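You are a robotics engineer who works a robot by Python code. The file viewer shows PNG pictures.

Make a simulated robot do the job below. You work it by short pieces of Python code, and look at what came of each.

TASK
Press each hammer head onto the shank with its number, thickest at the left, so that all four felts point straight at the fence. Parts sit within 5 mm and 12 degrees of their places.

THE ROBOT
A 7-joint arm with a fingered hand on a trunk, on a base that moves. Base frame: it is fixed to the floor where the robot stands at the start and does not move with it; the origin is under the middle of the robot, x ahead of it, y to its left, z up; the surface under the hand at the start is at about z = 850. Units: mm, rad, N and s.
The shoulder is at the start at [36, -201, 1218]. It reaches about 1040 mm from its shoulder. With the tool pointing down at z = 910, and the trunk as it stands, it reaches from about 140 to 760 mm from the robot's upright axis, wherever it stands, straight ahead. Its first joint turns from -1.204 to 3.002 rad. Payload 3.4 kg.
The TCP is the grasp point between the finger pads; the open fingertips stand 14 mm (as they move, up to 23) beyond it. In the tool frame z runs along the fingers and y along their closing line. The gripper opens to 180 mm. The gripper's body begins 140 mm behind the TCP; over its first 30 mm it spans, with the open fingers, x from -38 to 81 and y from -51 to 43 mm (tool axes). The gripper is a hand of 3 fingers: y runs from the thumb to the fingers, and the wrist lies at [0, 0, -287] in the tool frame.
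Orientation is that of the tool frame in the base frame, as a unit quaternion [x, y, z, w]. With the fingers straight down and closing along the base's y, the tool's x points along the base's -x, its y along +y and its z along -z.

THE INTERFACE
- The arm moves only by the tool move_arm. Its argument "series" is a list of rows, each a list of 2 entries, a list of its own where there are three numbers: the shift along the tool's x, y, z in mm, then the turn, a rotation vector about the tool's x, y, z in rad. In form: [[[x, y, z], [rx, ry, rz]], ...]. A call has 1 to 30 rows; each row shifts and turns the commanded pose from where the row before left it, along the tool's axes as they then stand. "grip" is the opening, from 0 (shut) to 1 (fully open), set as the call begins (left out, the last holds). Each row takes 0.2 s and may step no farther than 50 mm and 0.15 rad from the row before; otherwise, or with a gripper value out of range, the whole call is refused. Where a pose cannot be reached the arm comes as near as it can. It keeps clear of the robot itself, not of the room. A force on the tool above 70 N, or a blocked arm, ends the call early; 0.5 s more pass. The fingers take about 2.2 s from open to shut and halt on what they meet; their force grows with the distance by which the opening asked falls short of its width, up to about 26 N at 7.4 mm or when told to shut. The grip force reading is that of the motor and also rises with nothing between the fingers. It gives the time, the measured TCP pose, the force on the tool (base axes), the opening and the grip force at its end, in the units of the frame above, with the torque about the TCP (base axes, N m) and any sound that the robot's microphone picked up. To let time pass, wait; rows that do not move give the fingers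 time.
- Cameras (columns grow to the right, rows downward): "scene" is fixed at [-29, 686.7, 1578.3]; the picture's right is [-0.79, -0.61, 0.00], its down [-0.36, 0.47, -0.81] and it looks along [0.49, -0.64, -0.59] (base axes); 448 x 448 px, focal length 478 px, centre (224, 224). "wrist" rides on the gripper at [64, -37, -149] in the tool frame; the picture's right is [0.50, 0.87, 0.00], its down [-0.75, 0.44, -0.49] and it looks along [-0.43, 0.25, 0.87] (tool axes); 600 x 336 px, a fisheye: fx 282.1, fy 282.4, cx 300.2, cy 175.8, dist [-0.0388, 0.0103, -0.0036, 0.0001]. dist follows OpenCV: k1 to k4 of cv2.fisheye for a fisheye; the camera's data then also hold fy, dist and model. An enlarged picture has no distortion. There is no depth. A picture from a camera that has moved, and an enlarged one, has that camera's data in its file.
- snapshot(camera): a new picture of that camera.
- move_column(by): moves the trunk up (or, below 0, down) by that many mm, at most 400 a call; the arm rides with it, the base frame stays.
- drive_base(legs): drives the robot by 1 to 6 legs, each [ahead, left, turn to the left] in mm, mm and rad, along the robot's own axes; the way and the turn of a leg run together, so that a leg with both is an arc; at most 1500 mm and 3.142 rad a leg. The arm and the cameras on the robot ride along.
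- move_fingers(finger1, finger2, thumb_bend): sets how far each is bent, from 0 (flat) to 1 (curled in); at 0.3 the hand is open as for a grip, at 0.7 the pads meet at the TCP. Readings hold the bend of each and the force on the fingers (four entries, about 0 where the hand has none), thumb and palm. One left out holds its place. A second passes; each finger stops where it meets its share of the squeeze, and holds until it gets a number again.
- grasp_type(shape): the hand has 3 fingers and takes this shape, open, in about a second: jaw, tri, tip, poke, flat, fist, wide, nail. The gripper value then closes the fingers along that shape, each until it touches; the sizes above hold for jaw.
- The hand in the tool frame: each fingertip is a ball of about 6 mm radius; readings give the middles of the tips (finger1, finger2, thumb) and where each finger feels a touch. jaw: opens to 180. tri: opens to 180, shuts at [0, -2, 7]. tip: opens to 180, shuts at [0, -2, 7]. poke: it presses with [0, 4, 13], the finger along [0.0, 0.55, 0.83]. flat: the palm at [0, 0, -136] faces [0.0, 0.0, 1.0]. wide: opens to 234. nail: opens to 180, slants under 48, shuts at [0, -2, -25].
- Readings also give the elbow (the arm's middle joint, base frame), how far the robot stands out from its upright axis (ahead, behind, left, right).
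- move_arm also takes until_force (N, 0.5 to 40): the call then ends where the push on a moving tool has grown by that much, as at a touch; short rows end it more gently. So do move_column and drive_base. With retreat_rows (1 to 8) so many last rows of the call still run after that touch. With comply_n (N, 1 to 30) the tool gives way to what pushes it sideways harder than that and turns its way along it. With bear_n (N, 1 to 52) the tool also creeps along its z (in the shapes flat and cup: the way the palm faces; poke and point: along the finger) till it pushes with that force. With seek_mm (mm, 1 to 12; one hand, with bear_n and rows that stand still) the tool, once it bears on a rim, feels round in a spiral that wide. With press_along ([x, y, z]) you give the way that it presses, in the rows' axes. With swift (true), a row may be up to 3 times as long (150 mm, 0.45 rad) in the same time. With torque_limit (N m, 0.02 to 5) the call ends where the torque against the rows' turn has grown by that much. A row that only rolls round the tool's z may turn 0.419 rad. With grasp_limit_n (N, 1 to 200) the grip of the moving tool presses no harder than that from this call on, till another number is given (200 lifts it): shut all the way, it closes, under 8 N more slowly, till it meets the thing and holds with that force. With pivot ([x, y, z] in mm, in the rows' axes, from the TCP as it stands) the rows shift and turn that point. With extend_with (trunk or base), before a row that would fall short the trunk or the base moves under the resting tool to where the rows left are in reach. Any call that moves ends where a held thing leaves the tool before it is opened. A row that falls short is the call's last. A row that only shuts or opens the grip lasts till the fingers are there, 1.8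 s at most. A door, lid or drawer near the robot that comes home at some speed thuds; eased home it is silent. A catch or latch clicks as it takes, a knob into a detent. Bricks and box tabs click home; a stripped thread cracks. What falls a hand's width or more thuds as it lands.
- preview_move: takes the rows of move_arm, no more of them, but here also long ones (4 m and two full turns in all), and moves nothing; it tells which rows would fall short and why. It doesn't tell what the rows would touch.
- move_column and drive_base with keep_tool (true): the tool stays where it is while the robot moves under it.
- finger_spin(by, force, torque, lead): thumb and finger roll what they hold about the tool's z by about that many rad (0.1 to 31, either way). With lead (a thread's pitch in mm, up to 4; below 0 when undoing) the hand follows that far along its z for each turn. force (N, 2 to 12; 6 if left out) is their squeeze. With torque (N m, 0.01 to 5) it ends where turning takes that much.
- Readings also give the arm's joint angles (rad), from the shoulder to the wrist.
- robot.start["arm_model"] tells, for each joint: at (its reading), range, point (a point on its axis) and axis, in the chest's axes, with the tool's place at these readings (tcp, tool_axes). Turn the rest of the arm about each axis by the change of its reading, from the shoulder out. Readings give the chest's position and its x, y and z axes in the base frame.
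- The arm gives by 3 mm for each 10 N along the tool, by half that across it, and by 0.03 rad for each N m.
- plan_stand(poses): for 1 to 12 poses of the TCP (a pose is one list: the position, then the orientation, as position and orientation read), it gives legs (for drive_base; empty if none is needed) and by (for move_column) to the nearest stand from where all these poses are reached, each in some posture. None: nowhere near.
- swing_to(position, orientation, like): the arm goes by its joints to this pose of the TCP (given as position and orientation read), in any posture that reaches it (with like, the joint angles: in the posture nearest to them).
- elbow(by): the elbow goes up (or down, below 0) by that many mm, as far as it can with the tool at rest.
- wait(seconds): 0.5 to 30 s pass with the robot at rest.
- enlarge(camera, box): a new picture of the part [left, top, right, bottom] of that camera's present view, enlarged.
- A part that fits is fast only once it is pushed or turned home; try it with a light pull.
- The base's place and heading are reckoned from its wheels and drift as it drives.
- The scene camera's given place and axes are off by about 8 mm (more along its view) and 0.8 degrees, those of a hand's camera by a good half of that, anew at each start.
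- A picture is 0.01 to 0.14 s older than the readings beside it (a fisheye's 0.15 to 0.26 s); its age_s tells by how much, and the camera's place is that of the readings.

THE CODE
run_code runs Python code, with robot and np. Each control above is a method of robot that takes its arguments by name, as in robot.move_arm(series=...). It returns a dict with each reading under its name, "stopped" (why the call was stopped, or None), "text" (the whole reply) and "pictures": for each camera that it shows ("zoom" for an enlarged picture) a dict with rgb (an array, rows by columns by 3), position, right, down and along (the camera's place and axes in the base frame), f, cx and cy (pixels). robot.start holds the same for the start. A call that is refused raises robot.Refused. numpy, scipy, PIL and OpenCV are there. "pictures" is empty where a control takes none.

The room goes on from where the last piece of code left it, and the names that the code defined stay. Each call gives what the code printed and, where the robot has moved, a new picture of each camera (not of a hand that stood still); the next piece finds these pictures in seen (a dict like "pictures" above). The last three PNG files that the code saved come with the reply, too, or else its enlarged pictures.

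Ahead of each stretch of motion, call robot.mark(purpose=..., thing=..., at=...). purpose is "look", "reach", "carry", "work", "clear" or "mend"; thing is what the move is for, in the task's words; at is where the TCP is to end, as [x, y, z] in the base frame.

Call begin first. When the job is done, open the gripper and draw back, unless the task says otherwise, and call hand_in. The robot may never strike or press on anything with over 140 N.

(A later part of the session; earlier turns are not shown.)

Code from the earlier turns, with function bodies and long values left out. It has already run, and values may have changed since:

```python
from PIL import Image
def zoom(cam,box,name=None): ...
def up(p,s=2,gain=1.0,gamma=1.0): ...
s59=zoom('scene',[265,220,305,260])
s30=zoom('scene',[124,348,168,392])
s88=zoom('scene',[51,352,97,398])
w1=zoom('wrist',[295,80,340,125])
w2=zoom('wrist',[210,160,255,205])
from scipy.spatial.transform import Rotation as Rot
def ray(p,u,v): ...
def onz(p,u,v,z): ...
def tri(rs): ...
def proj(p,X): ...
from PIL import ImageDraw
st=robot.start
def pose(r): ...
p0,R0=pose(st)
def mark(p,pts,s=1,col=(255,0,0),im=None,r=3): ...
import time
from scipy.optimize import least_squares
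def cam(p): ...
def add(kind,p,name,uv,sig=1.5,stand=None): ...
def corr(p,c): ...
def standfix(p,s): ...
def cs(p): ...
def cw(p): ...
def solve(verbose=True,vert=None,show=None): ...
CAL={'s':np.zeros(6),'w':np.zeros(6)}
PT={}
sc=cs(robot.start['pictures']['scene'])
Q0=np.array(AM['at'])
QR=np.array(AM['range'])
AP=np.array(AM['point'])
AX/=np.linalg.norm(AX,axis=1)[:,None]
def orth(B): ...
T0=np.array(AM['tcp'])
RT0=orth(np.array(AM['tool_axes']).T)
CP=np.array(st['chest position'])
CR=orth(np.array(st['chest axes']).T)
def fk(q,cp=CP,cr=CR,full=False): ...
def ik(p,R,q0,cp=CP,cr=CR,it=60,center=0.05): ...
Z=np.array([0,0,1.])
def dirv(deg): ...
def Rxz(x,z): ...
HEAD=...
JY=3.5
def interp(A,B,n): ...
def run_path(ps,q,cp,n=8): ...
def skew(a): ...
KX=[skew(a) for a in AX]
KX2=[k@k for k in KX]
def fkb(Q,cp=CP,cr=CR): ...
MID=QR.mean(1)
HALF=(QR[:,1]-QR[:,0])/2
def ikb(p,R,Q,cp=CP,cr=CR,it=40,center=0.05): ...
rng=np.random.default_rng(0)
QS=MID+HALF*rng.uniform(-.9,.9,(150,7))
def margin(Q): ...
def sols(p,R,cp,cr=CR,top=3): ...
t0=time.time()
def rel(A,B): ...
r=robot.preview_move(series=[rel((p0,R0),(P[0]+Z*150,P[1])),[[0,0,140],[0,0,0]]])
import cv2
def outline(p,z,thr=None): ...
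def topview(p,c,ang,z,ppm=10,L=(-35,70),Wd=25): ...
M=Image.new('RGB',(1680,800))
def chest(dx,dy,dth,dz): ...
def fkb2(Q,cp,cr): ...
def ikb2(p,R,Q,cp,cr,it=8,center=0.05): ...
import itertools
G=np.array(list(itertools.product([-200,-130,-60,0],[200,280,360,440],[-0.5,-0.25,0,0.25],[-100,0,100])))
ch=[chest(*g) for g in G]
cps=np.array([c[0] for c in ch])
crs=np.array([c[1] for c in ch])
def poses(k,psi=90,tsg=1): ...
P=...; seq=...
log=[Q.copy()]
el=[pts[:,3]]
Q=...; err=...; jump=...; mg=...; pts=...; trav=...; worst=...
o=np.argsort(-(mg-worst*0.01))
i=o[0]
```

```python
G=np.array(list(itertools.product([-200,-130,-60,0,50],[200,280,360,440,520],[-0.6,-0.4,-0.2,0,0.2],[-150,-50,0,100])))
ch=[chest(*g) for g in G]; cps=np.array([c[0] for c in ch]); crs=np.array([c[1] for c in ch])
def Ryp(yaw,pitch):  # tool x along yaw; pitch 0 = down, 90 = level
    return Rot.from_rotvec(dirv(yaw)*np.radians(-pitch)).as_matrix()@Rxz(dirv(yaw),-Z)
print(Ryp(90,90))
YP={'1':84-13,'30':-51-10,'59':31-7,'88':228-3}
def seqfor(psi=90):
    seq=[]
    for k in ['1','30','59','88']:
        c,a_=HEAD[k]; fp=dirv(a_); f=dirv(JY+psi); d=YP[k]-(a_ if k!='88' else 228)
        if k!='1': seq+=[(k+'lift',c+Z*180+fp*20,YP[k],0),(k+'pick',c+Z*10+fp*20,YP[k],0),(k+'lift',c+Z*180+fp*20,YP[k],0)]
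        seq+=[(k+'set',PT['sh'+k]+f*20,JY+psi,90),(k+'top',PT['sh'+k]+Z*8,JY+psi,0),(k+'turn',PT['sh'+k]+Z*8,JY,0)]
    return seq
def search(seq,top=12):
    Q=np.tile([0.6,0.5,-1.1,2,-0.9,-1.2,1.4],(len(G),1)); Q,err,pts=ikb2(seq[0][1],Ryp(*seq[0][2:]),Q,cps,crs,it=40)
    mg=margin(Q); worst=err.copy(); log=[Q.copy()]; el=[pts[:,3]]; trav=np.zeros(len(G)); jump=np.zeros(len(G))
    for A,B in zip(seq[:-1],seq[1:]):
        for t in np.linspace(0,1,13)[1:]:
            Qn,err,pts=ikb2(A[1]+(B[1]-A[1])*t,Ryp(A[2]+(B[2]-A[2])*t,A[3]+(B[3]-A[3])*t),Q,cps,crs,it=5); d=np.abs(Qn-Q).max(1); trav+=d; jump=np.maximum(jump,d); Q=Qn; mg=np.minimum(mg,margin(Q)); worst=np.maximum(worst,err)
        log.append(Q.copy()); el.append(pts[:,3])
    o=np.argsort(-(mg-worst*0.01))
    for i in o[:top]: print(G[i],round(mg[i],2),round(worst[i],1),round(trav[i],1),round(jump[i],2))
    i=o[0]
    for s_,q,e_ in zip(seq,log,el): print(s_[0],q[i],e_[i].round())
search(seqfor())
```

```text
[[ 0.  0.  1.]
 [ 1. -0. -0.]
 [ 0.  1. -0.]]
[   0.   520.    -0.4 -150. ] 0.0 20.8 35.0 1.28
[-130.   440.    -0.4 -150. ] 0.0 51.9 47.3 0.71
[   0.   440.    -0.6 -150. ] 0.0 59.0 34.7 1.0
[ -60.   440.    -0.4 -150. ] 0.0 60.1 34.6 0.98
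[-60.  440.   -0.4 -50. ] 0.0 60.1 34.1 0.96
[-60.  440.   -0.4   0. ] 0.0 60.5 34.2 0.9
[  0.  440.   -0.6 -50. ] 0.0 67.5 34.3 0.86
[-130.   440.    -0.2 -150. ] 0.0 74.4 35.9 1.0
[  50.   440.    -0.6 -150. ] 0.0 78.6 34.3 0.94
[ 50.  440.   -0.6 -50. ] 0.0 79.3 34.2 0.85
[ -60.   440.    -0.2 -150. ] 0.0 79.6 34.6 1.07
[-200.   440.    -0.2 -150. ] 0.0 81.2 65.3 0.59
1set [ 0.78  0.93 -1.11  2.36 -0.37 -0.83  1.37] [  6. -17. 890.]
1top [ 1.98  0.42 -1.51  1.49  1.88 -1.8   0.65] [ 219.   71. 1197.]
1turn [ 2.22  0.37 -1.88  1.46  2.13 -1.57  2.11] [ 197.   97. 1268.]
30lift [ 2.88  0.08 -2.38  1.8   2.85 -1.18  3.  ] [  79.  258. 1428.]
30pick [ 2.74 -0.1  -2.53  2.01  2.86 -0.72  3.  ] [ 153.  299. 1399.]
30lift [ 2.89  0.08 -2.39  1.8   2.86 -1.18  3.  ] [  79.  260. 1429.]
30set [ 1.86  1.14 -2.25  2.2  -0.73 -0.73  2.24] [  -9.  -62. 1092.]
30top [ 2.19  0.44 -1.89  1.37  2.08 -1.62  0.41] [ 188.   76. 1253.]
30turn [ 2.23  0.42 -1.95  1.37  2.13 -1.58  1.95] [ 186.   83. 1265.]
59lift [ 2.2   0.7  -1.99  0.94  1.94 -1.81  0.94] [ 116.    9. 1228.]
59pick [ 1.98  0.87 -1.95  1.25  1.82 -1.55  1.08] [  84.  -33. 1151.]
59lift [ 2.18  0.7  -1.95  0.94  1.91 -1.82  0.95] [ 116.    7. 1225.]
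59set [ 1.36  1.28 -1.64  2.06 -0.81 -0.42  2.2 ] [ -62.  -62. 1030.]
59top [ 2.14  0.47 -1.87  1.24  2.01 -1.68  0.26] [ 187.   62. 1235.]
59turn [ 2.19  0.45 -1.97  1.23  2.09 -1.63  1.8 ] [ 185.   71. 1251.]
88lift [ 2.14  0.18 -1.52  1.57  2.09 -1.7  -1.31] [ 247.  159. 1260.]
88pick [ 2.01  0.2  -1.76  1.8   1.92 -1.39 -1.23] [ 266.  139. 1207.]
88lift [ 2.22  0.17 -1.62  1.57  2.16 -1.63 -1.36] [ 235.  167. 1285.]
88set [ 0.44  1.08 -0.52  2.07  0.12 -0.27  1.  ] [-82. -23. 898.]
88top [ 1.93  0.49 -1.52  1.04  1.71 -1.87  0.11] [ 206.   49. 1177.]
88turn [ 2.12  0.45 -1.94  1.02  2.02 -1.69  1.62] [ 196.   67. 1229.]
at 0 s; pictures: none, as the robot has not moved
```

```python
G=np.array(list(itertools.product([-200,-130,-60,0,50],[200,280,360,440],[-0.6,-0.4,-0.2,0,0.2],[-150,-50,0,100])))
ch=[chest(*g) for g in G]; cps=np.array([c[0] for c in ch]); crs=np.array([c[1] for c in ch])
def seqfor(sg,psi=85):
    seq=[]
    for k in ['1','30','59','88']:
        c,a_=HEAD[k]; fp=dirv(a_); f=dirv(JY+psi); s_=sg[k]
        yp={'1':{1:71,-1:277},'30':{1:-61,-1:139},'59':{1:24,-1:218},'88':{1:225,-1:51}}[k][s_]
        o=0 if s_==1 else 180
        if k!='1': seq+=[(k+'lift',c+Z*180+fp*20,yp,0),(k+'pick',c+Z*10+fp*20,yp,0),(k+'lift',c+Z*180+fp*20,yp,0)]
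        seq+=[(k+'set',PT['sh'+k]+f*20*(s_==1),JY+psi+o,90*s_),(k+'top',PT['sh'+k]+Z*8,JY+psi+o,0),(k+'turn',PT['sh'+k]+Z*8,JY+o,0)]
    return seq
search(seqfor({'1':1,'30':-1,'59':1,'88':1}))
```

```text
[ -60.   440.    -0.4 -150. ] 0.15 0.0 35.6 1.02
[-200.  360.    0.  -50.] 0.12 0.0 35.4 0.89
[-200.  360.    0.  100.] 0.12 0.0 34.6 0.84
[-200.  360.    0.    0.] 0.11 0.0 35.1 0.93
[-130.   360.    -0.2 -150. ] 0.11 0.0 35.6 0.78
[-200.   360.     0.2  100. ] 0.12 0.8 34.3 1.07
[-130.   440.    -0.2  -50. ] 0.11 0.0 35.3 0.98
[-200.  440.    0.    0.] 0.16 5.3 36.0 1.07
[   0.   440.    -0.6 -150. ] 0.11 0.0 35.5 0.99
[-60.  440.   -0.6   0. ] 0.1 0.0 35.4 0.81
[-200.   360.     0.2  -50. ] 0.1 0.1 35.4 1.25
[-200.   360.     0.2    0. ] 0.1 0.4 35.3 1.39
1set [ 0.79  0.5  -1.13  2.22 -0.41 -1.1   1.15] [ 62.  -0. 818.]
1top [ 1.91  0.16 -1.42  1.22  1.78 -1.85  0.74] [ 222.   72. 1183.]
1turn [ 2.15  0.13 -1.82  1.19  2.12 -1.61  2.12] [ 199.   94. 1255.]
30lift [ 2.18  0.22 -1.54  1.67  2.13 -1.66  0.23] [ 171.   66. 1272.]
30pick [ 2.03  0.24 -1.77  1.89  1.92 -1.37  0.32] [ 195.   47. 1213.]
30lift [ 2.24  0.22 -1.61  1.66  2.18 -1.61  0.19] [ 162.   72. 1289.]
30set [ 1.94  0.77 -2.35  2.16 -0.49 -1.08 -0.89] [  59. -101. 1138.]
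30top [ 2.11  0.2  -1.81  1.14  2.06 -1.66 -2.62] [ 192.   66. 1241.]
30turn [ 2.15  0.18 -1.89  1.13  2.12 -1.62 -1.16] [ 189.   73. 1253.]
59lift [ 2.23  0.56 -2.08  0.98  2.08 -1.73  1.08] [  91.  -37. 1251.]
59pick [ 1.97  0.74 -1.95  1.28  1.86 -1.52  1.24] [  69.  -90. 1162.]
59lift [ 2.17  0.59 -1.92  0.99  1.96 -1.79  1.12] [  91.  -47. 1233.]
59set [ 1.53  0.97 -1.86  2.1  -0.51 -0.83  1.96] [  -2. -129. 1036.]
59top [ 2.07  0.24 -1.8   1.02  2.   -1.7   0.38] [ 189.   49. 1227.]
59turn [ 2.12  0.22 -1.92  1.01  2.1  -1.65  1.83] [ 187.   58. 1242.]
88lift [ 2.12 -0.11 -1.52  1.21  2.04 -1.74 -1.38] [ 230.  180. 1250.]
88pick [ 1.95 -0.06 -1.73  1.46  1.92 -1.44 -1.29] [ 250.  150. 1188.]
88lift [ 2.17 -0.12 -1.6   1.2   2.11 -1.68 -1.42] [ 222.  186. 1266.]
88set [ 0.84  0.96 -1.01  2.03 -0.29 -0.57  1.42] [ -52. -107.  910.]
88top [ 1.95  0.25 -1.6   0.83  1.77 -1.82  0.22] [ 201.   40. 1191.]
88turn [ 2.06  0.22 -1.89  0.81  2.02 -1.72  1.66] [ 196.   54. 1221.]
at 0 s; pictures: none, as the robot has not moved
```

```python
Pa=(np.array([655,-225,1080.]),Ryp(71,0))
S=sols(*Pa,CP,top=6)
for q,el in S:
    Qs=Q0+(q-Q0)*np.linspace(0,1,9)[:,None]
    pp,Rr,pts,_=fkb(Qs)
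    print(q,round(margin(q),2),el.round()); print(np.c_[pp,Rr[:,:,2],pts[:,3]].round(1))
def quat(R): return Rot.from_matrix(R).as_quat().tolist()
pl=[]
for s_ in seqfor({'1':1,'30':-1,'59':1,'88':1}):
    if 'lift' in s_[0] or 'turn' in s_[0]: continue
    pl.append(list(map(float,s_[1]))+quat(Ryp(*s_[2:])))
print(len(pl))
try:
    r=robot.plan_stand(poses=pl); print(r['text'])
except Exception as ex: print(ex)
```

```text
[ 2.09  0.63 -1.91  1.47  1.95 -1.56  1.1 ] 0.44 [ 333. -403. 1358.]
[[ 383.3 -215.5 1237.4    0.    -0.    -1.    86.7 -418.3 1533.2]
 [ 464.6 -215.2 1350.     0.4    0.6   -0.7   17.8 -492.  1471.2]
 [ 535.4 -328.1 1482.9    0.7    0.7   -0.1  -11.1 -546.6 1383.4]
 [ 598.4 -503.1 1510.7    0.9    0.4    0.2    7.1 -578.3 1293.4]
 [ 689.6 -605.7 1406.3    1.     0.1    0.2   66.7 -585.5 1225.3]
 [ 787.1 -555.1 1251.6    1.     0.    -0.2  151.2 -568.4 1196.6]
 [ 820.3 -402.2 1129.3    0.8    0.2   -0.6  237.6 -529.6 1214.2]
 [ 762.5 -268.4 1068.6    0.4    0.2   -0.9  303.7 -473.1 1272.7]
 [ 655.  -225.  1080.     0.    -0.    -1.   333.2 -403.3 1357.6]]
[ 2.07  0.61 -2.02  1.08 -1.17  1.59 -2.41] 0.42 [ 342. -396. 1349.]
[[ 383.3 -215.5 1237.4    0.    -0.    -1.    86.7 -418.3 1533.2]
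 [ 399.3 -331.8 1261.5    0.2    0.2   -1.    18.9 -493.  1470. ]
 [ 406.  -416.6 1231.1    0.3    0.4   -0.9   -9.  -548.  1380.9]
 [ 430.4 -445.7 1165.7    0.3    0.5   -0.8   10.4 -579.3 1289.7]
 [ 476.2 -416.2 1098.2    0.2    0.6   -0.8   71.2 -585.1 1220.4]
 [ 528.4 -347.7 1051.2    0.1    0.7   -0.7  156.6 -566.3 1190.7]
 [ 573.4 -273.6 1030.    -0.     0.6   -0.8  243.9 -525.5 1207.2]
 [ 612.7 -226.8 1035.2   -0.1    0.3   -0.9  311.  -467.1 1264.8]
 [ 655.  -225.  1080.     0.    -0.    -1.   341.9 -396.  1348.9]]
[-0.97  2.55  1.1   1.46  2.03 -1.49  1.07] 0.02 [ 328. -393. 1381.]
[[ 383.3 -215.5 1237.4    0.    -0.    -1.    86.7 -418.3 1533.2]
 [ 458.1  -71.5 1284.4    0.2    0.4   -0.9  123.1 -414.7 1527.5]
 [ 545.    18.5 1377.1    0.3    0.7   -0.6  158.6 -411.2 1517.6]
 [ 649.1   28.8 1465.6    0.6    0.8   -0.3  192.7 -407.9 1503.7]
 [ 755.7  -31.3 1495.8    0.8    0.6   -0.1  225.  -404.6 1485.8]
 [ 832.  -123.5 1440.3    0.9    0.3   -0.2  255.1 -401.5 1464.3]
 [ 844.3 -201.  1315.4    0.8    0.1   -0.5  282.6 -398.5 1439.4]
 [ 778.8 -234.2 1174.8    0.5   -0.    -0.9  307.  -395.7 1411.4]
 [ 655.  -225.  1080.     0.    -0.    -1.   328.1 -393.1 1380.8]]
11
legs: [[75.0, 150.0, 0.0]]
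by: 0.0
at 0 s; pictures: scene, wrist
```

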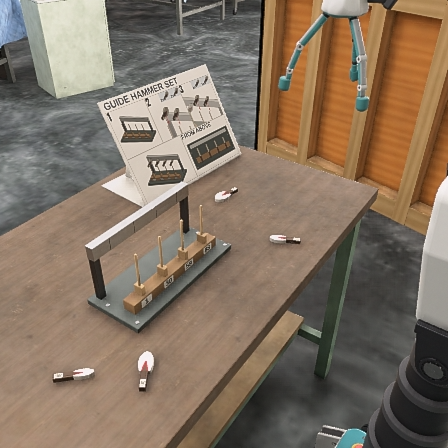

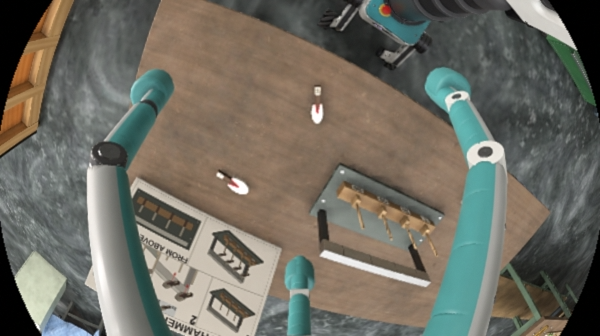

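```python
LAST=st
def show(r,keys=('time','position','orientation','contact_force','torque','opening','grasp_force','bend','finger forces','fingertips','joint angles','elbow')):
    global LAST
    LAST=r
    print('stopped:',r['stopped'],'|',' ; '.join(f"{k}: {r[k]}" for k in keys if k in r))
    known=set(st.keys())
    ex={k:v for k,v in r.items() if k not in known}
    if ex: print('  extra',ex)
Pa=(np.array([650,-232,1110.]),Ryp(72,0))
robot.mark(purpose='reach',thing='hammer head 1',at=[668,-226,868])
try:
    r=robot.swing_to(position=Pa[0].tolist(),orientation=quat(Pa[1]),like=[2.09,0.63,-1.91,1.47,1.95,-1.56,1.1]); print(r['text']); LAST=r
except robot.Refused as ex: print('refused',ex)
```

```text
time: 6.9
position: [650.6, -232.2, 1109.6]
orientation: [0.808, 0.589, -0.001, 0.001]
contact_force: [-0.5, 0.1, 0.0]
torque: [0.03, -0.01, 0.0]
opening: 179.8
grasp_force: 0.1
shape: jaw
bend: [0.3, 0.3, 0.3]
finger forces: [0.1, 0.1, 0.1, 0.0, 0.0, 0.1]
fingertips: [[83.2, 47.9, 6.3], [-83.5, 48.8, 7.2], [-0.1, -96.2, 7.4]]
joint angles: [2.117, 0.646, -1.857, 1.473, 1.95, -1.635, 1.094]
elbow: [330.2, -410.2, 1363.9]
trunk travel left (down, up): [-325.0, 217.0]
robot x, y, heading: [1.7, -0.5, 0.004]
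stands out: [731.0, 255.0, 237.0, 495.0]
chest position: [20.2, -6.0, 1219.5]
chest axes: [[0.9985, 0.0003, -0.0551], [0.0, 1.0, 0.0041], [0.0551, -0.0041, 0.9985]]
at 7 s; pictures: scene, wrist
```

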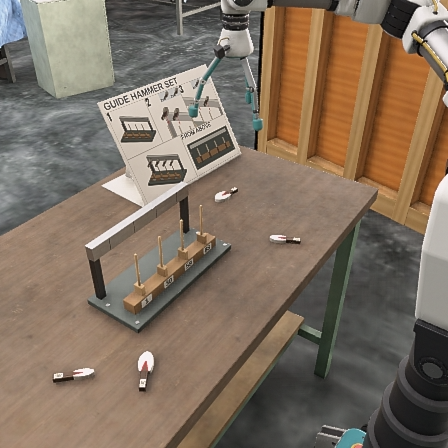

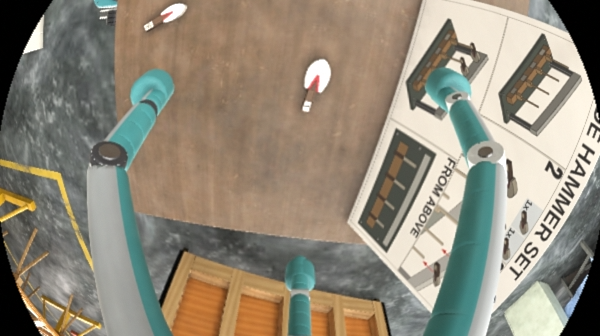

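```python
def zoomat(camn,X,half,pic=None):
    pic=pic or seen[camn]
    u,v=proj(corr(pic,CAL[camn[0]]),X)
    W,H=(448,448) if camn=='scene' else (600,336)
    u=np.clip(u,half,W-half); v=np.clip(v,half,H-half)
    return zoom(camn,[int(round(u-half)),int(round(v-half)),int(round(u-half))+2*half,int(round(v-half))+2*half])
def tipsW(r=None):
    r=r or LAST; p,R=pose(r); return np.array(r['fingertips'])@R.T+p
wa=zoomat('wrist',[670,-232,860],35); wb=zoomat('wrist',[428,-160,860],30)
M=Image.new('RGB',(1200,600)); M.paste(mark(cw(wa),[PT[n] for n in PT if n.startswith('1')]),(0,0)); M.paste(mark(cw(wb),[PT[n] for n in PT if n.startswith('59')]),(600,0)); M.save('a.png')
tw=tipsW(); sa=zoomat('scene',tw.mean(0),45); mark(cs(sa),tw,2).save('b.png')
wc=zoom('wrist',[400,0,600,200]); up(wc,1.5).save('c.png')
```

```text
at 7 s; pictures: a.png, b.png, c.png
```

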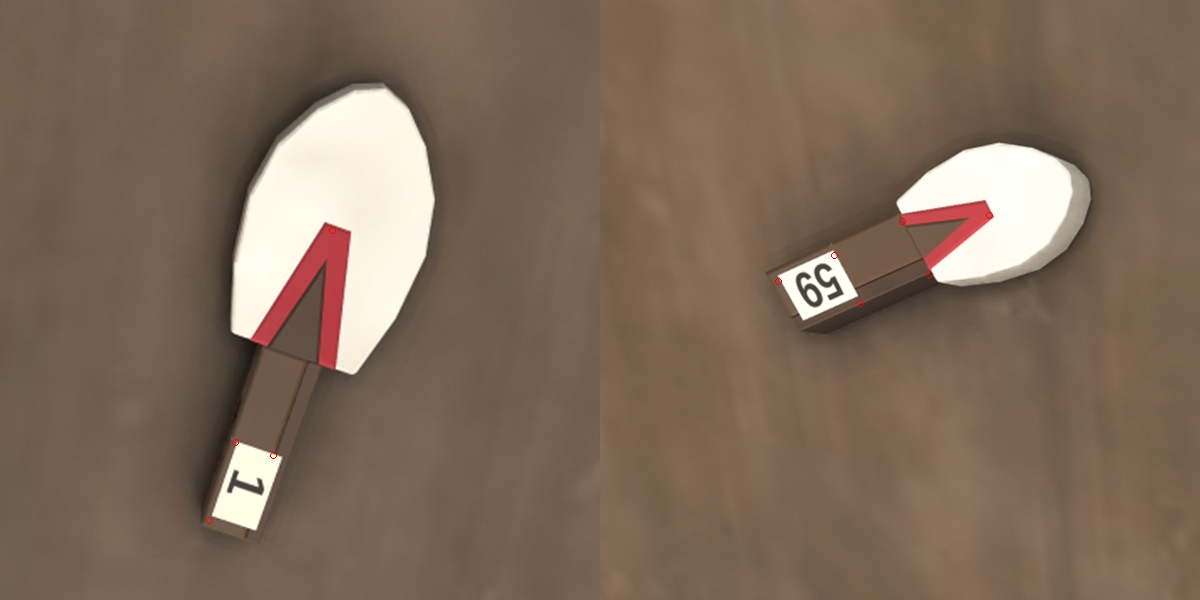

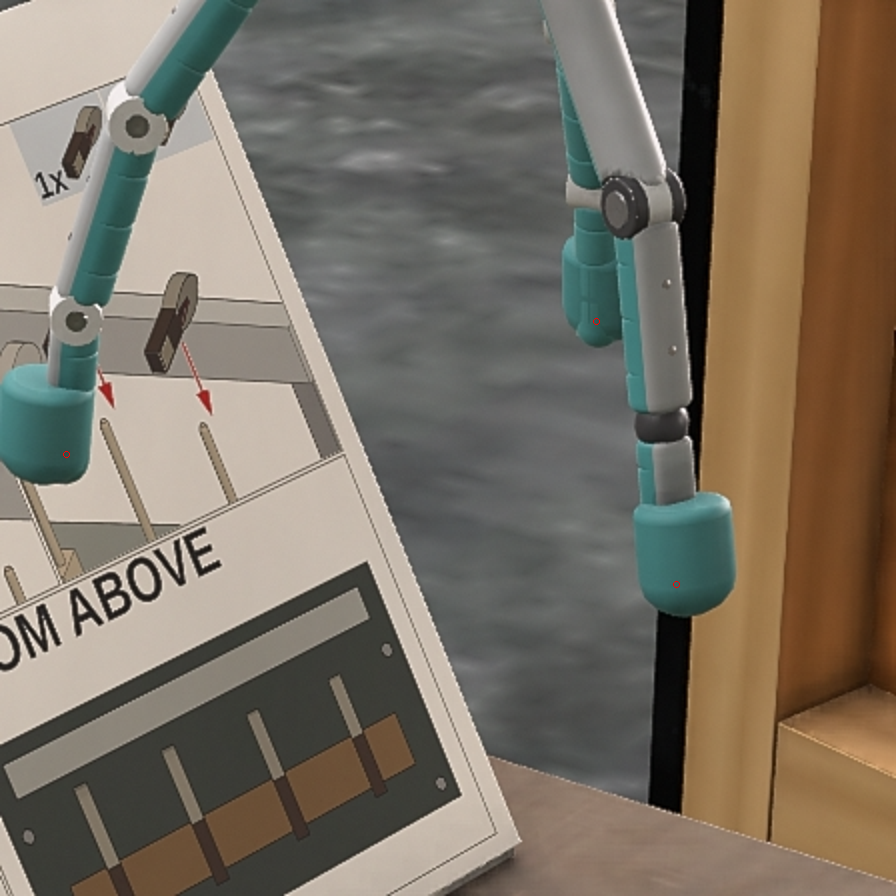

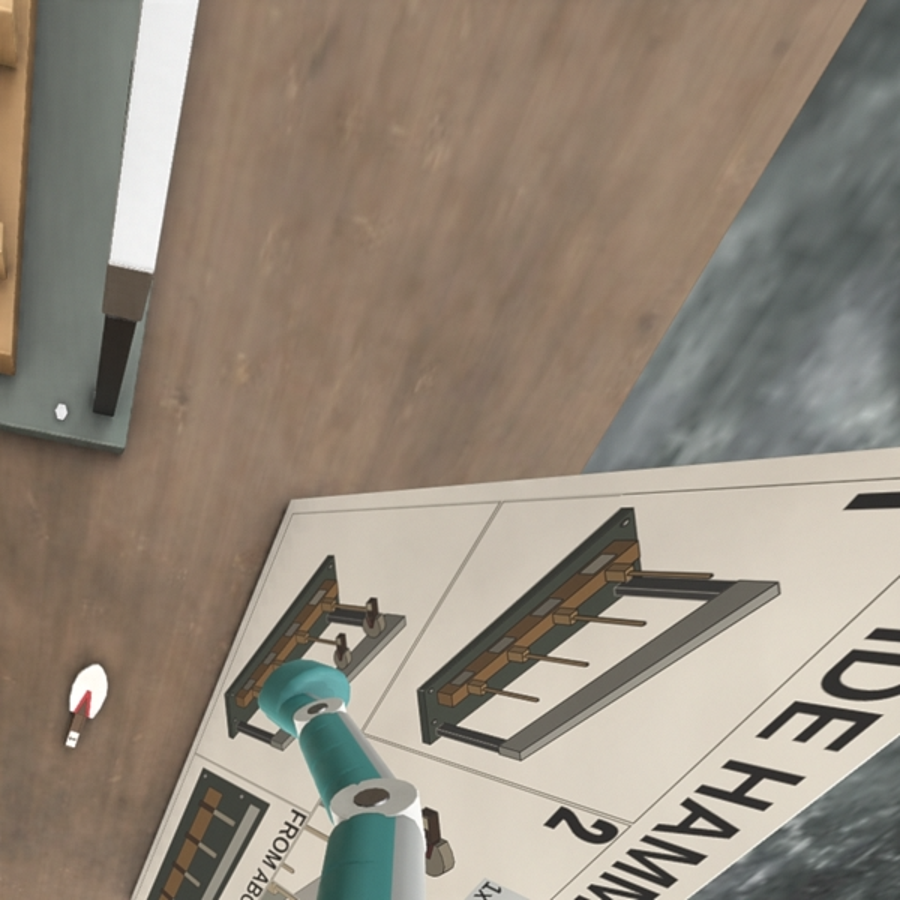

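```python
for n,uv in {'1labA':(211.5,517.5),'1labB':(238.5,442.5),'1labC':(281.5,456),'1redtip':(339,227.5)}.items(): add('w',wa,n,uv,1.5)
for n,uv in {'59labA':(778,277),'59labB':(834,250.5),'59labC':(858,295.5),'59redtip':(990,209)}.items(): add('w',wb,n,(uv[0]-600,uv[1]),1.5)
for n,uv in {'boltFR':(61,411.5),'fenceTNR':(107.5,265),'fenceTFR':(153.5,273)}.items(): add('w',wc,n,np.array(uv)/1.5,1.0)
solve(vert=0.5,show=['sh','lab','red'])
zt=np.mean([PT[n][2] for n in PT if 'lab' in n]); print(zt)
M=Image.new('RGB',(1470,1400))
M.paste(topview(cw(wa),HEAD['1'][0],84,zt,ppm=14),(0,0)); M.paste(topview(cw(w1),HEAD['59'][0],31,zt,ppm=14),(0,700)); M.save('a.png')
```

```text
cost 20.93877413677161
s [ 4.65 -2.42  3.22] [ 0.7  -0.08 -0.6 ]
w [ 1.49 -1.54 -2.42] [-0.23 -0.31  0.18]
1labA [ 662.08 -271.57  861.79] [0.51 0.48 1.26]
1labB [ 663.98 -256.11  862.05] [0.53 0.49 1.26]
1labC [ 672.26 -256.94  862.27] [0.56 0.51 1.27]
1redtip [ 673.31 -214.88  861.8 ] [0.62 0.55 1.26]
59labA [ 395.69 -172.5   861.77] [0.59 0.64 1.14]
59labB [ 408.7  -164.68  861.54] [0.59 0.63 1.14]
59labC [ 413.22 -172.65  861.84] [0.57 0.61 1.14]
59redtip [ 443.8  -149.72  861.66] [0.6  0.61 1.14]
sh1 [542.82 220.01 992.3 ] [1.55 1.61 0.95]
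sh30 [547.22 150.24 992.26] [1.36 1.39 0.94]
sh59 [551.44  80.21 992.17] [1.17 1.18 0.94]
sh88 [555.62  10.43 992.27] [0.98 0.97 0.93]
[('s', '1labC', array([-0.6,  2.5])), ('w', '1labC', array([-2.5,  0.9])), ('s', 'tipT_0', array([3.5, 0.1])), ('w', 'tipF2_0', array([2.9, 0.5]))]
861.87615248093
at 7 s; pictures: a.png
```

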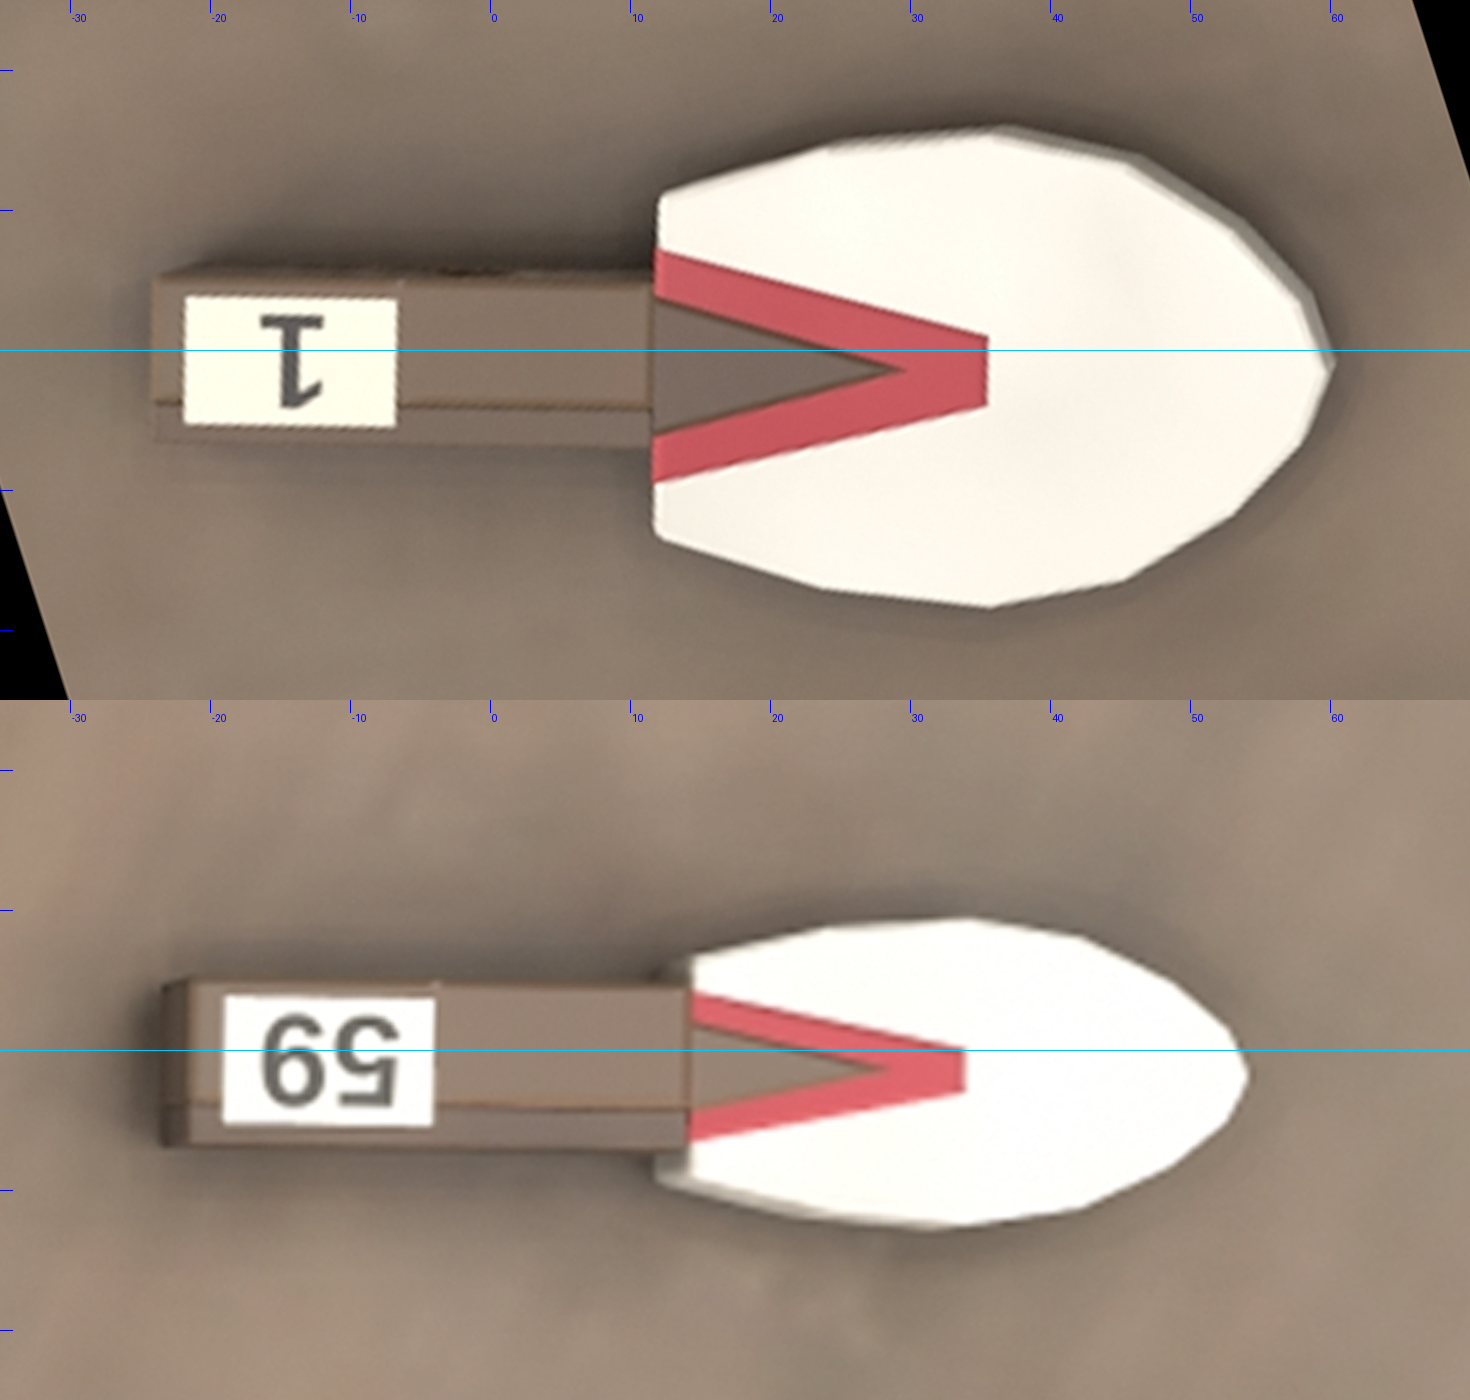

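```python
from scipy.ndimage import map_coordinates, gaussian_filter
FELT={'1':(48,17.),'30':(44,14.),'59':(40,11.),'88':(36,8.)}; TH=10.0
FT=np.array([0,.25,.5,.7,.85,.95,1]); FW=np.array([.72,.93,1,.88,.6,.32,0])
def feltpoly(k):
    L,w=FELT[k]; a=np.c_[14+FT*L,FW*w]; return np.r_[a*[1,-1],a[-2::-1]]
def edges(k,felt=True):
    L,w=FELT[k]; E=[]  # (a,b): bright side is on the left of a->b
    lab=[(-19.5,-4.6),(-4.4,-4.6),(-4.4,4.6),(-19.5,4.6)]
    for i in range(4): E.append((lab[i],lab[(i+1)%4]))
    red=[(14,.495*w),(14+L/2,.148*w),(14+L/2,-.148*w),(14,-.495*w)]
    for i in range(3): E.append((red[i],red[i+1]))
    if felt:
        fp=feltpoly(k)
        for i in range(len(fp)-1): E.append((fp[i],fp[i+1]))
    P=[];N=[]
    for a,b in E:
        a=np.array(a,float);b=np.array(b,float);n=max(2,int(np.linalg.norm(b-a)/1.0)); d=(b-a)/np.linalg.norm(b-a)
        for t in np.linspace(.15,.85,n): P.append([*(a+(b-a)*t),TH/2]); N.append([-d[1],d[0],0])
    return np.array(P),np.array(N)
def find_edges(p,X,Nw,rng_mm,thr=12):
    g=gaussian_filter(p['rgb'][...,1].astype(float),0.8); rgb=p['rgb'].astype(float)
    uv=proj(p,X); t=proj(p,X+np.cross(Nw[1],Nw[0])*0.1)-uv; t/=np.linalg.norm(t,axis=1)[:,None]
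    n=np.c_[-t[:,1],t[:,0]]; dn=(proj(p,X+Nw[0]*0.1)-uv)*10; sg=np.sign((dn*n).sum(1)); n*=sg[:,None]; sc=np.abs((dn*n).sum(1))
    out=[]
    for i in range(len(X)):
        R=max(3,rng_mm*sc[i]); s=np.arange(-R,R+.01,.25); pts=uv[i]+s[:,None]*n[i]-0.5
        if pts.min()<1 or pts[:,0].max()>g.shape[1]-2 or pts[:,1].max()>g.shape[0]-2: continue
        v=map_coordinates(g,[pts[:,1],pts[:,0]],order=1); d=np.gradient(v,.25); j=d.argmax()
        if d[j]<thr or j<4 or j>len(s)-5: continue
        a_,b_=pts[max(0,j-12)],pts[min(len(s)-1,j+12)]
        ca,cb=rgb[int(a_[1]),int(a_[0])],rgb[int(b_[1]),int(b_[0])]
        if ca[1]>ca[0]+10 or cb[1]>cb[0]+15: continue   # a teal pad
        w=np.clip(d[max(0,j-8):j+9]-d[j]*.5,0,None); s0=(w*s[max(0,j-8):j+9]).sum()/w.sum()
        out.append((i,uv[i]+s0*n[i],n[i],sc[i]))
    return out
def fit_head(k,pics,H,prior=(5,5,.01,1e-4,1e-4,.2),ranges=(2.5,1.2,.6,.5),felt=True,H0=None,verbose=True):
    # H=(origin,R[f,l,u]); prior sigmas in head axes, about H0
    P,N=edges(k,felt); H0=H0 or H; x=np.r_[H0[1].T@(H[0]-H0[0]),Rot.from_matrix(H0[1].T@H[1]).as_rotvec()]
    def Hx(x): return H0[0]+H0[1]@x[:3],H0[1]@Rot.from_rotvec(x[3:]).as_matrix()
    for rg in ranges:
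        o,R=Hx(x); M=[find_edges(p,P@R.T+o,(N@R.T,R[:,2]),rg) for p in pics]
        def res(x):
            o,R=Hx(x); r=[]
            for p,m in zip(pics,M):
                if not m: continue
                i=[a[0] for a in m]; uv=proj(p,P[i]@R.T+o); e=((uv-np.array([a[1] for a in m]))*np.array([a[2] for a in m])).sum(1)/np.array([a[3] for a in m])/(0.15*max(1,rg/.6))
                r.append(np.sign(e)*np.sqrt(np.log1p(e**2))*0.5)
            return np.concatenate(r+[x/np.array(prior)])
        so=least_squares(res,x,x_scale=[1,1,1,.02,.02,.02]); x=so.x
    if verbose: print('fit',k,'n',[len(m) for m in M],'rms',round(float(np.sqrt(np.mean(so.fun[:-6]**2))*.3),3),'dx',x[:3],np.degrees(x[3:]),'sd',np.sqrt(np.diag(np.linalg.inv(so.jac.T@so.jac)))*[1,1,1,57,57,57])
    return Hx(x)
def draw_head(p,k,H,s=1,im=None,gam=0.75,col=(0,0,255)):
    im=im or up(p,s,1,gam); d=ImageDraw.Draw(im)
    def pl(pts,c=col):
        uv=proj(p,np.array(pts,float)@H[1].T+H[0])*s; d.line([tuple(u) for u in uv],fill=c)
    fp=feltpoly(k); pl([(*a,TH/2) for a in np.r_[fp,fp[:1]]])
    for u in (TH/2,-TH/2): pl([(14,-6,u),(-22,-6,u),(-22,6,u),(14,6,u)])
    for l in (-6,6): pl([(-22,l,TH/2),(-22,l,-TH/2)])
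    pl([(-19.5,-4.6,TH/2),(-4.4,-4.6,TH/2),(-4.4,4.6,TH/2),(-19.5,4.6,TH/2),(-19.5,-4.6,TH/2)])
    pl([(3*np.cos(t),6,3*np.sin(t)) for t in np.linspace(0,6.29,25)],(0,255,0))
    return im
def Hflat(c,ang,z): return np.array([c[0],c[1],z]),np.array([dirv(ang),np.cross(Z,dirv(ang)),Z]).T
def yaw(H): return np.degrees(np.arctan2(H[1][1,0],H[1][0,0]))
ZT=861.8
HD={}
HD['1']=fit_head('1',[cw(wa)],Hflat(HEAD['1'][0]-2.3*dirv(84)-dirv(174),83.5,ZT-5)); print(HD['1'][0],yaw(HD['1']))
HD['59']=fit_head('59',[cw(w1)],Hflat(HEAD['59'][0]-dirv(121),30.5,ZT-5)); print(HD['59'][0],yaw(HD['59']))
M=Image.new('RGB',(1800,1200))
M.paste(draw_head(cw(w2),'1',HD['1'],1.5),(0,0)); M.paste(draw_head(cs(s59),'59',fit_head('59',[cs(s59)],HD['59']),2),(900,0)); M.crop((0,0,1800,900)).save('a.png')
def rows_through(ways,start=None,step=45,rot=0.14):
    A=start or CMD; out=[]
    for B in ways:
        n=max(1,int(np.ceil(max(np.linalg.norm(B[0]-A[0])/step,Rot.from_matrix(A[1].T@B[1]).magnitude()/rot))))
        for P in interp(A,B,n): out.append(rel(A,P)); A=P
    return out
def move(ways,step=45,rot=0.14,hold=0,quiet=False,**kw):
    global CMD
    rows=rows_through(ways,step=step,rot=rot)+[[[0,0,0],[0,0,0]]]*hold
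    r=robot.move_arm(series=rows,**kw)
    CMD=ways[-1] if not r['stopped'] else pose(r)
    if not quiet: show(r)
    else: globals()['LAST']=r
    return r
CMD=Pa
def grasp_plan(k,rad,off,sA=-3):
    # pad circles (radius rad, centre 'off' outside the ball): finger2 on the tail's cap side, finger1 on the felt's cap side, thumb on the bore side
    fp=feltpoly(k)
    def dist(p):
        return -cv2.pointPolygonTest(fp.astype(np.float32),(float(p[0]),float(p[1])),True)
    A=np.array([sA,-6-rad])
    def tri_(x):
        d=np.array([np.cos(x[1]),np.sin(x[1])]);B=A+x[0]*d;T=(A+B)/2+x[0]*.866*np.array([-d[1],d[0]]);return B,T
    so=least_squares(lambda x:[dist(q)-rad for q in tri_(x)],[45,-.1],diff_step=1e-3); B,T=tri_(so.x)
    return dict(c=(A+B+T)/3,ang=np.degrees(so.x[1]),r=so.x[0]/1.732-off,A=A,B=B,T=T)
for k in FELT:
    for rad,off,sA in((11,5,-5),(6.5,0,0)): print(k,rad,grasp_plan(k,rad,off,sA))
g=grasp_plan('1',9,2.5,-2); H=HD['1']; c=H[0]+H[1][:,:2]@g['c']
robot.mark(purpose='reach',thing='hammer head 1',at=[float(c[0]),float(c[1]),873.])
r=move([(np.array([c[0],c[1],935.]),Ryp(yaw(H)+g['ang'],0))],step=25,grip=0.36)
```

```text
fit 1 n [204] rms 0.087 dx [0.03 0.04 0.  ] [ 0.    0.   -0.24] sd [0.06 0.04 0.01 0.01 0.01 0.09]
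[ 668.72 -252.36  856.8 ] 83.25866111354767
fit 59 n [175] rms 0.081 dx [ 0.4   0.04 -0.  ] [-0.    0.   -0.47] sd [0.06 0.04 0.01 0.01 0.01 0.09]
[ 414.84 -166.61  856.8 ] 30.03028945945913
fit 59 n [174] rms 0.139 dx [0.11 0.52 0.  ] [-0.   -0.    0.89] sd [0.09 0.05 0.01 0.01 0.01 0.1 ]
1 11 {'c': array([25.43, -5.04]), 'ang': np.float64(-8.550082435293993), 'r': np.float64(27.69845635264604), 'A': array([ -5, -17]), 'B': array([ 51.  , -25.42]), 'T': array([30.29, 27.29])}
1 6.5 {'c': array([25.84, -3.84]), 'ang': np.float64(-11.475392987096521), 'r': np.float64(27.252204175459557), 'A': array([  0. , -12.5]), 'B': array([ 46.26, -21.89]), 'T': array([31.26, 22.86])}
30 11 {'c': array([22.38, -5.37]), 'ang': np.float64(-6.983326358705089), 'r': np.float64(24.744909622699684), 'A': array([ -5, -17]), 'B': array([ 46.14, -23.26]), 'T': array([25.99, 24.15])}
30 6.5 {'c': array([22.7 , -4.13]), 'ang': np.float64(-9.765503909383009), 'r': np.float64(24.191708479212114), 'A': array([  0. , -12.5]), 'B': array([ 41.29, -19.61]), 'T': array([26.8 , 19.71])}
59 11 {'c': array([19.2 , -5.68]), 'ang': np.float64(-4.928470315153361), 'r': np.float64(21.71999817871785), 'A': array([ -5, -17]), 'B': array([ 41.11, -20.98]), 'T': array([21.5 , 20.94])}
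59 6.5 {'c': array([19.46, -4.41]), 'ang': np.float64(-7.438056625452566), 'r': np.float64(21.075843151925195), 'A': array([  0. , -12.5]), 'B': array([ 36.2 , -17.23]), 'T': array([22.19, 16.48])}
88 11 {'c': array([15.82, -6.05]), 'ang': np.float64(-2.252073043288449), 'r': np.float64(18.528490032915872), 'A': array([ -5, -17]), 'B': array([ 35.72, -18.6 ]), 'T': array([16.75, 17.46])}
88 6.5 {'c': array([15.78, -4.67]), 'ang': np.float64(-3.600702751894662), 'r': np.float64(17.61485620156128), 'A': array([  0. , -12.5]), 'B': array([ 30.45, -14.42]), 'T': array([16.88, 12.91])}
stopped: None | time: 9.3 ; position: [678.1, -228.1, 935.2] ; orientation: [0.801, 0.599, 0.001, -0.003] ; contact_force: [-0.3, 0.4, 0.3] ; torque: [-0.03, 0.02, -0.02] ; opening: 63.6 ; grasp_force: 0.0 ; bend: [0.56, 0.56, 0.56] ; finger forces: [0.0, 0.0, 0.0, 0.1, 0.0, 0.0] ; fingertips: [[34.4, 19.1, 6.9], [-33.9, 18.5, 6.4], [-0.2, -37.5, 7.5]] ; joint angles: [1.88, 0.628, -1.951, 1.477, 1.801, -1.367, 1.072] ; elbow: [358.3, -402.2, 1291.4]
  extra {"joints allow a turn about the tool's z of": [2.094, -4.014]}
at 9 s; pictures: scene, wrist, a.png
```

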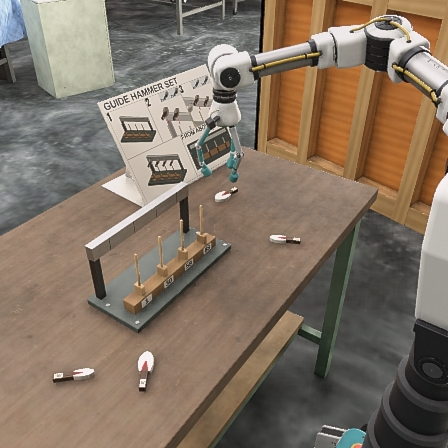

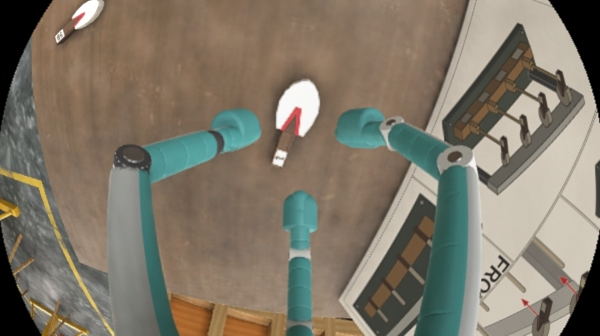

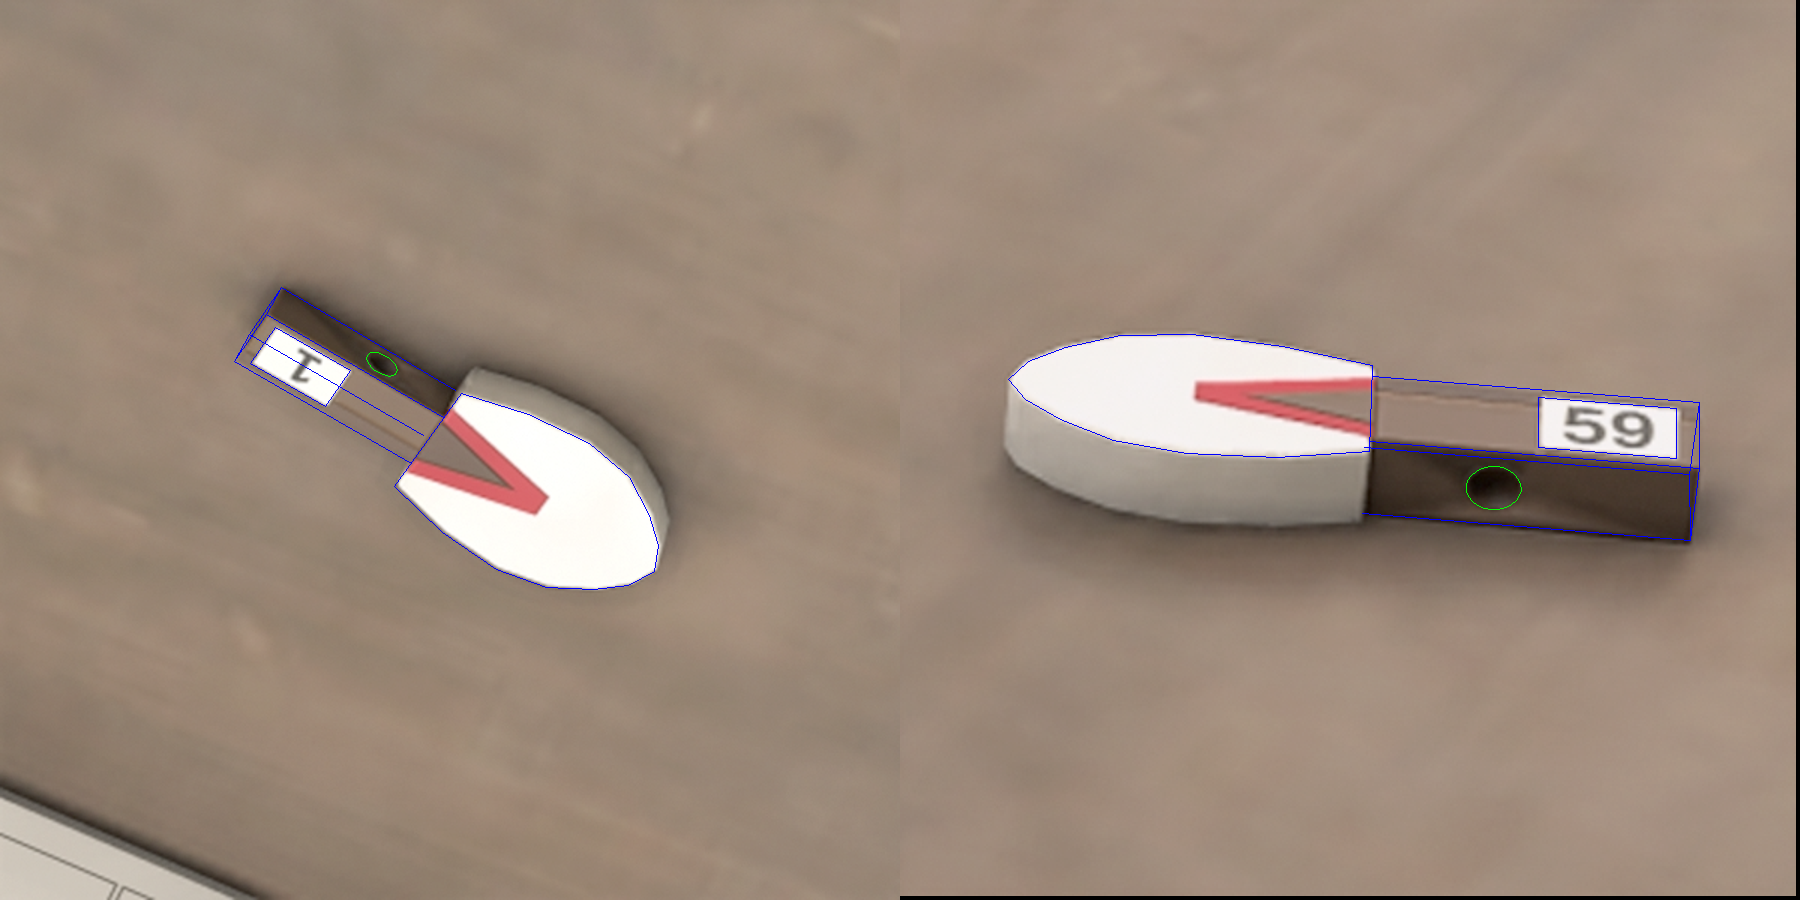

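```python
tw=tipsW(); sa=zoomat('scene',tw.mean(0)+Z*5,36); im=mark(cs(sa),tw,2); im.save('a.png')
wd=zoomat('wrist',HD['1'][0]+20*HD['1'][1][:,0],50)
H=fit_head('1',[cw(wd)],HD['1'],prior=(5,5,5,1e-4,1e-4,.2)); print(H[0],yaw(H))
H2=fit_head('1',[cw(wd),cw(wa),cw(w2)],HD['1'],prior=(5,5,5,1e-4,1e-4,.2)); print(H2[0],yaw(H2))
draw_head(cw(wd),'1',H,1.5).save('b.png')
we=zoom('wrist',[200,70,400,270]); mark(cw(we),tw,1.5).save('c.png')
```

```text
fit 1 n [203] rms 0.095 dx [-1.41 -1.36 -3.11] [0.   0.   0.04] sd [0.12 0.05 0.33 0.01 0.01 0.09]
[ 669.9  -253.92  853.69] 83.29536815111443
fit 1 n [36, 200, 205] rms 0.105 dx [ 0.15 -0.06 -0.37] [0.   0.   0.07] sd [0.04 0.04 0.07 0.01 0.01 0.06]
[ 668.79 -252.22  856.43] 83.33333163218548
at 9 s; pictures: a.png, b.png, c.png
```

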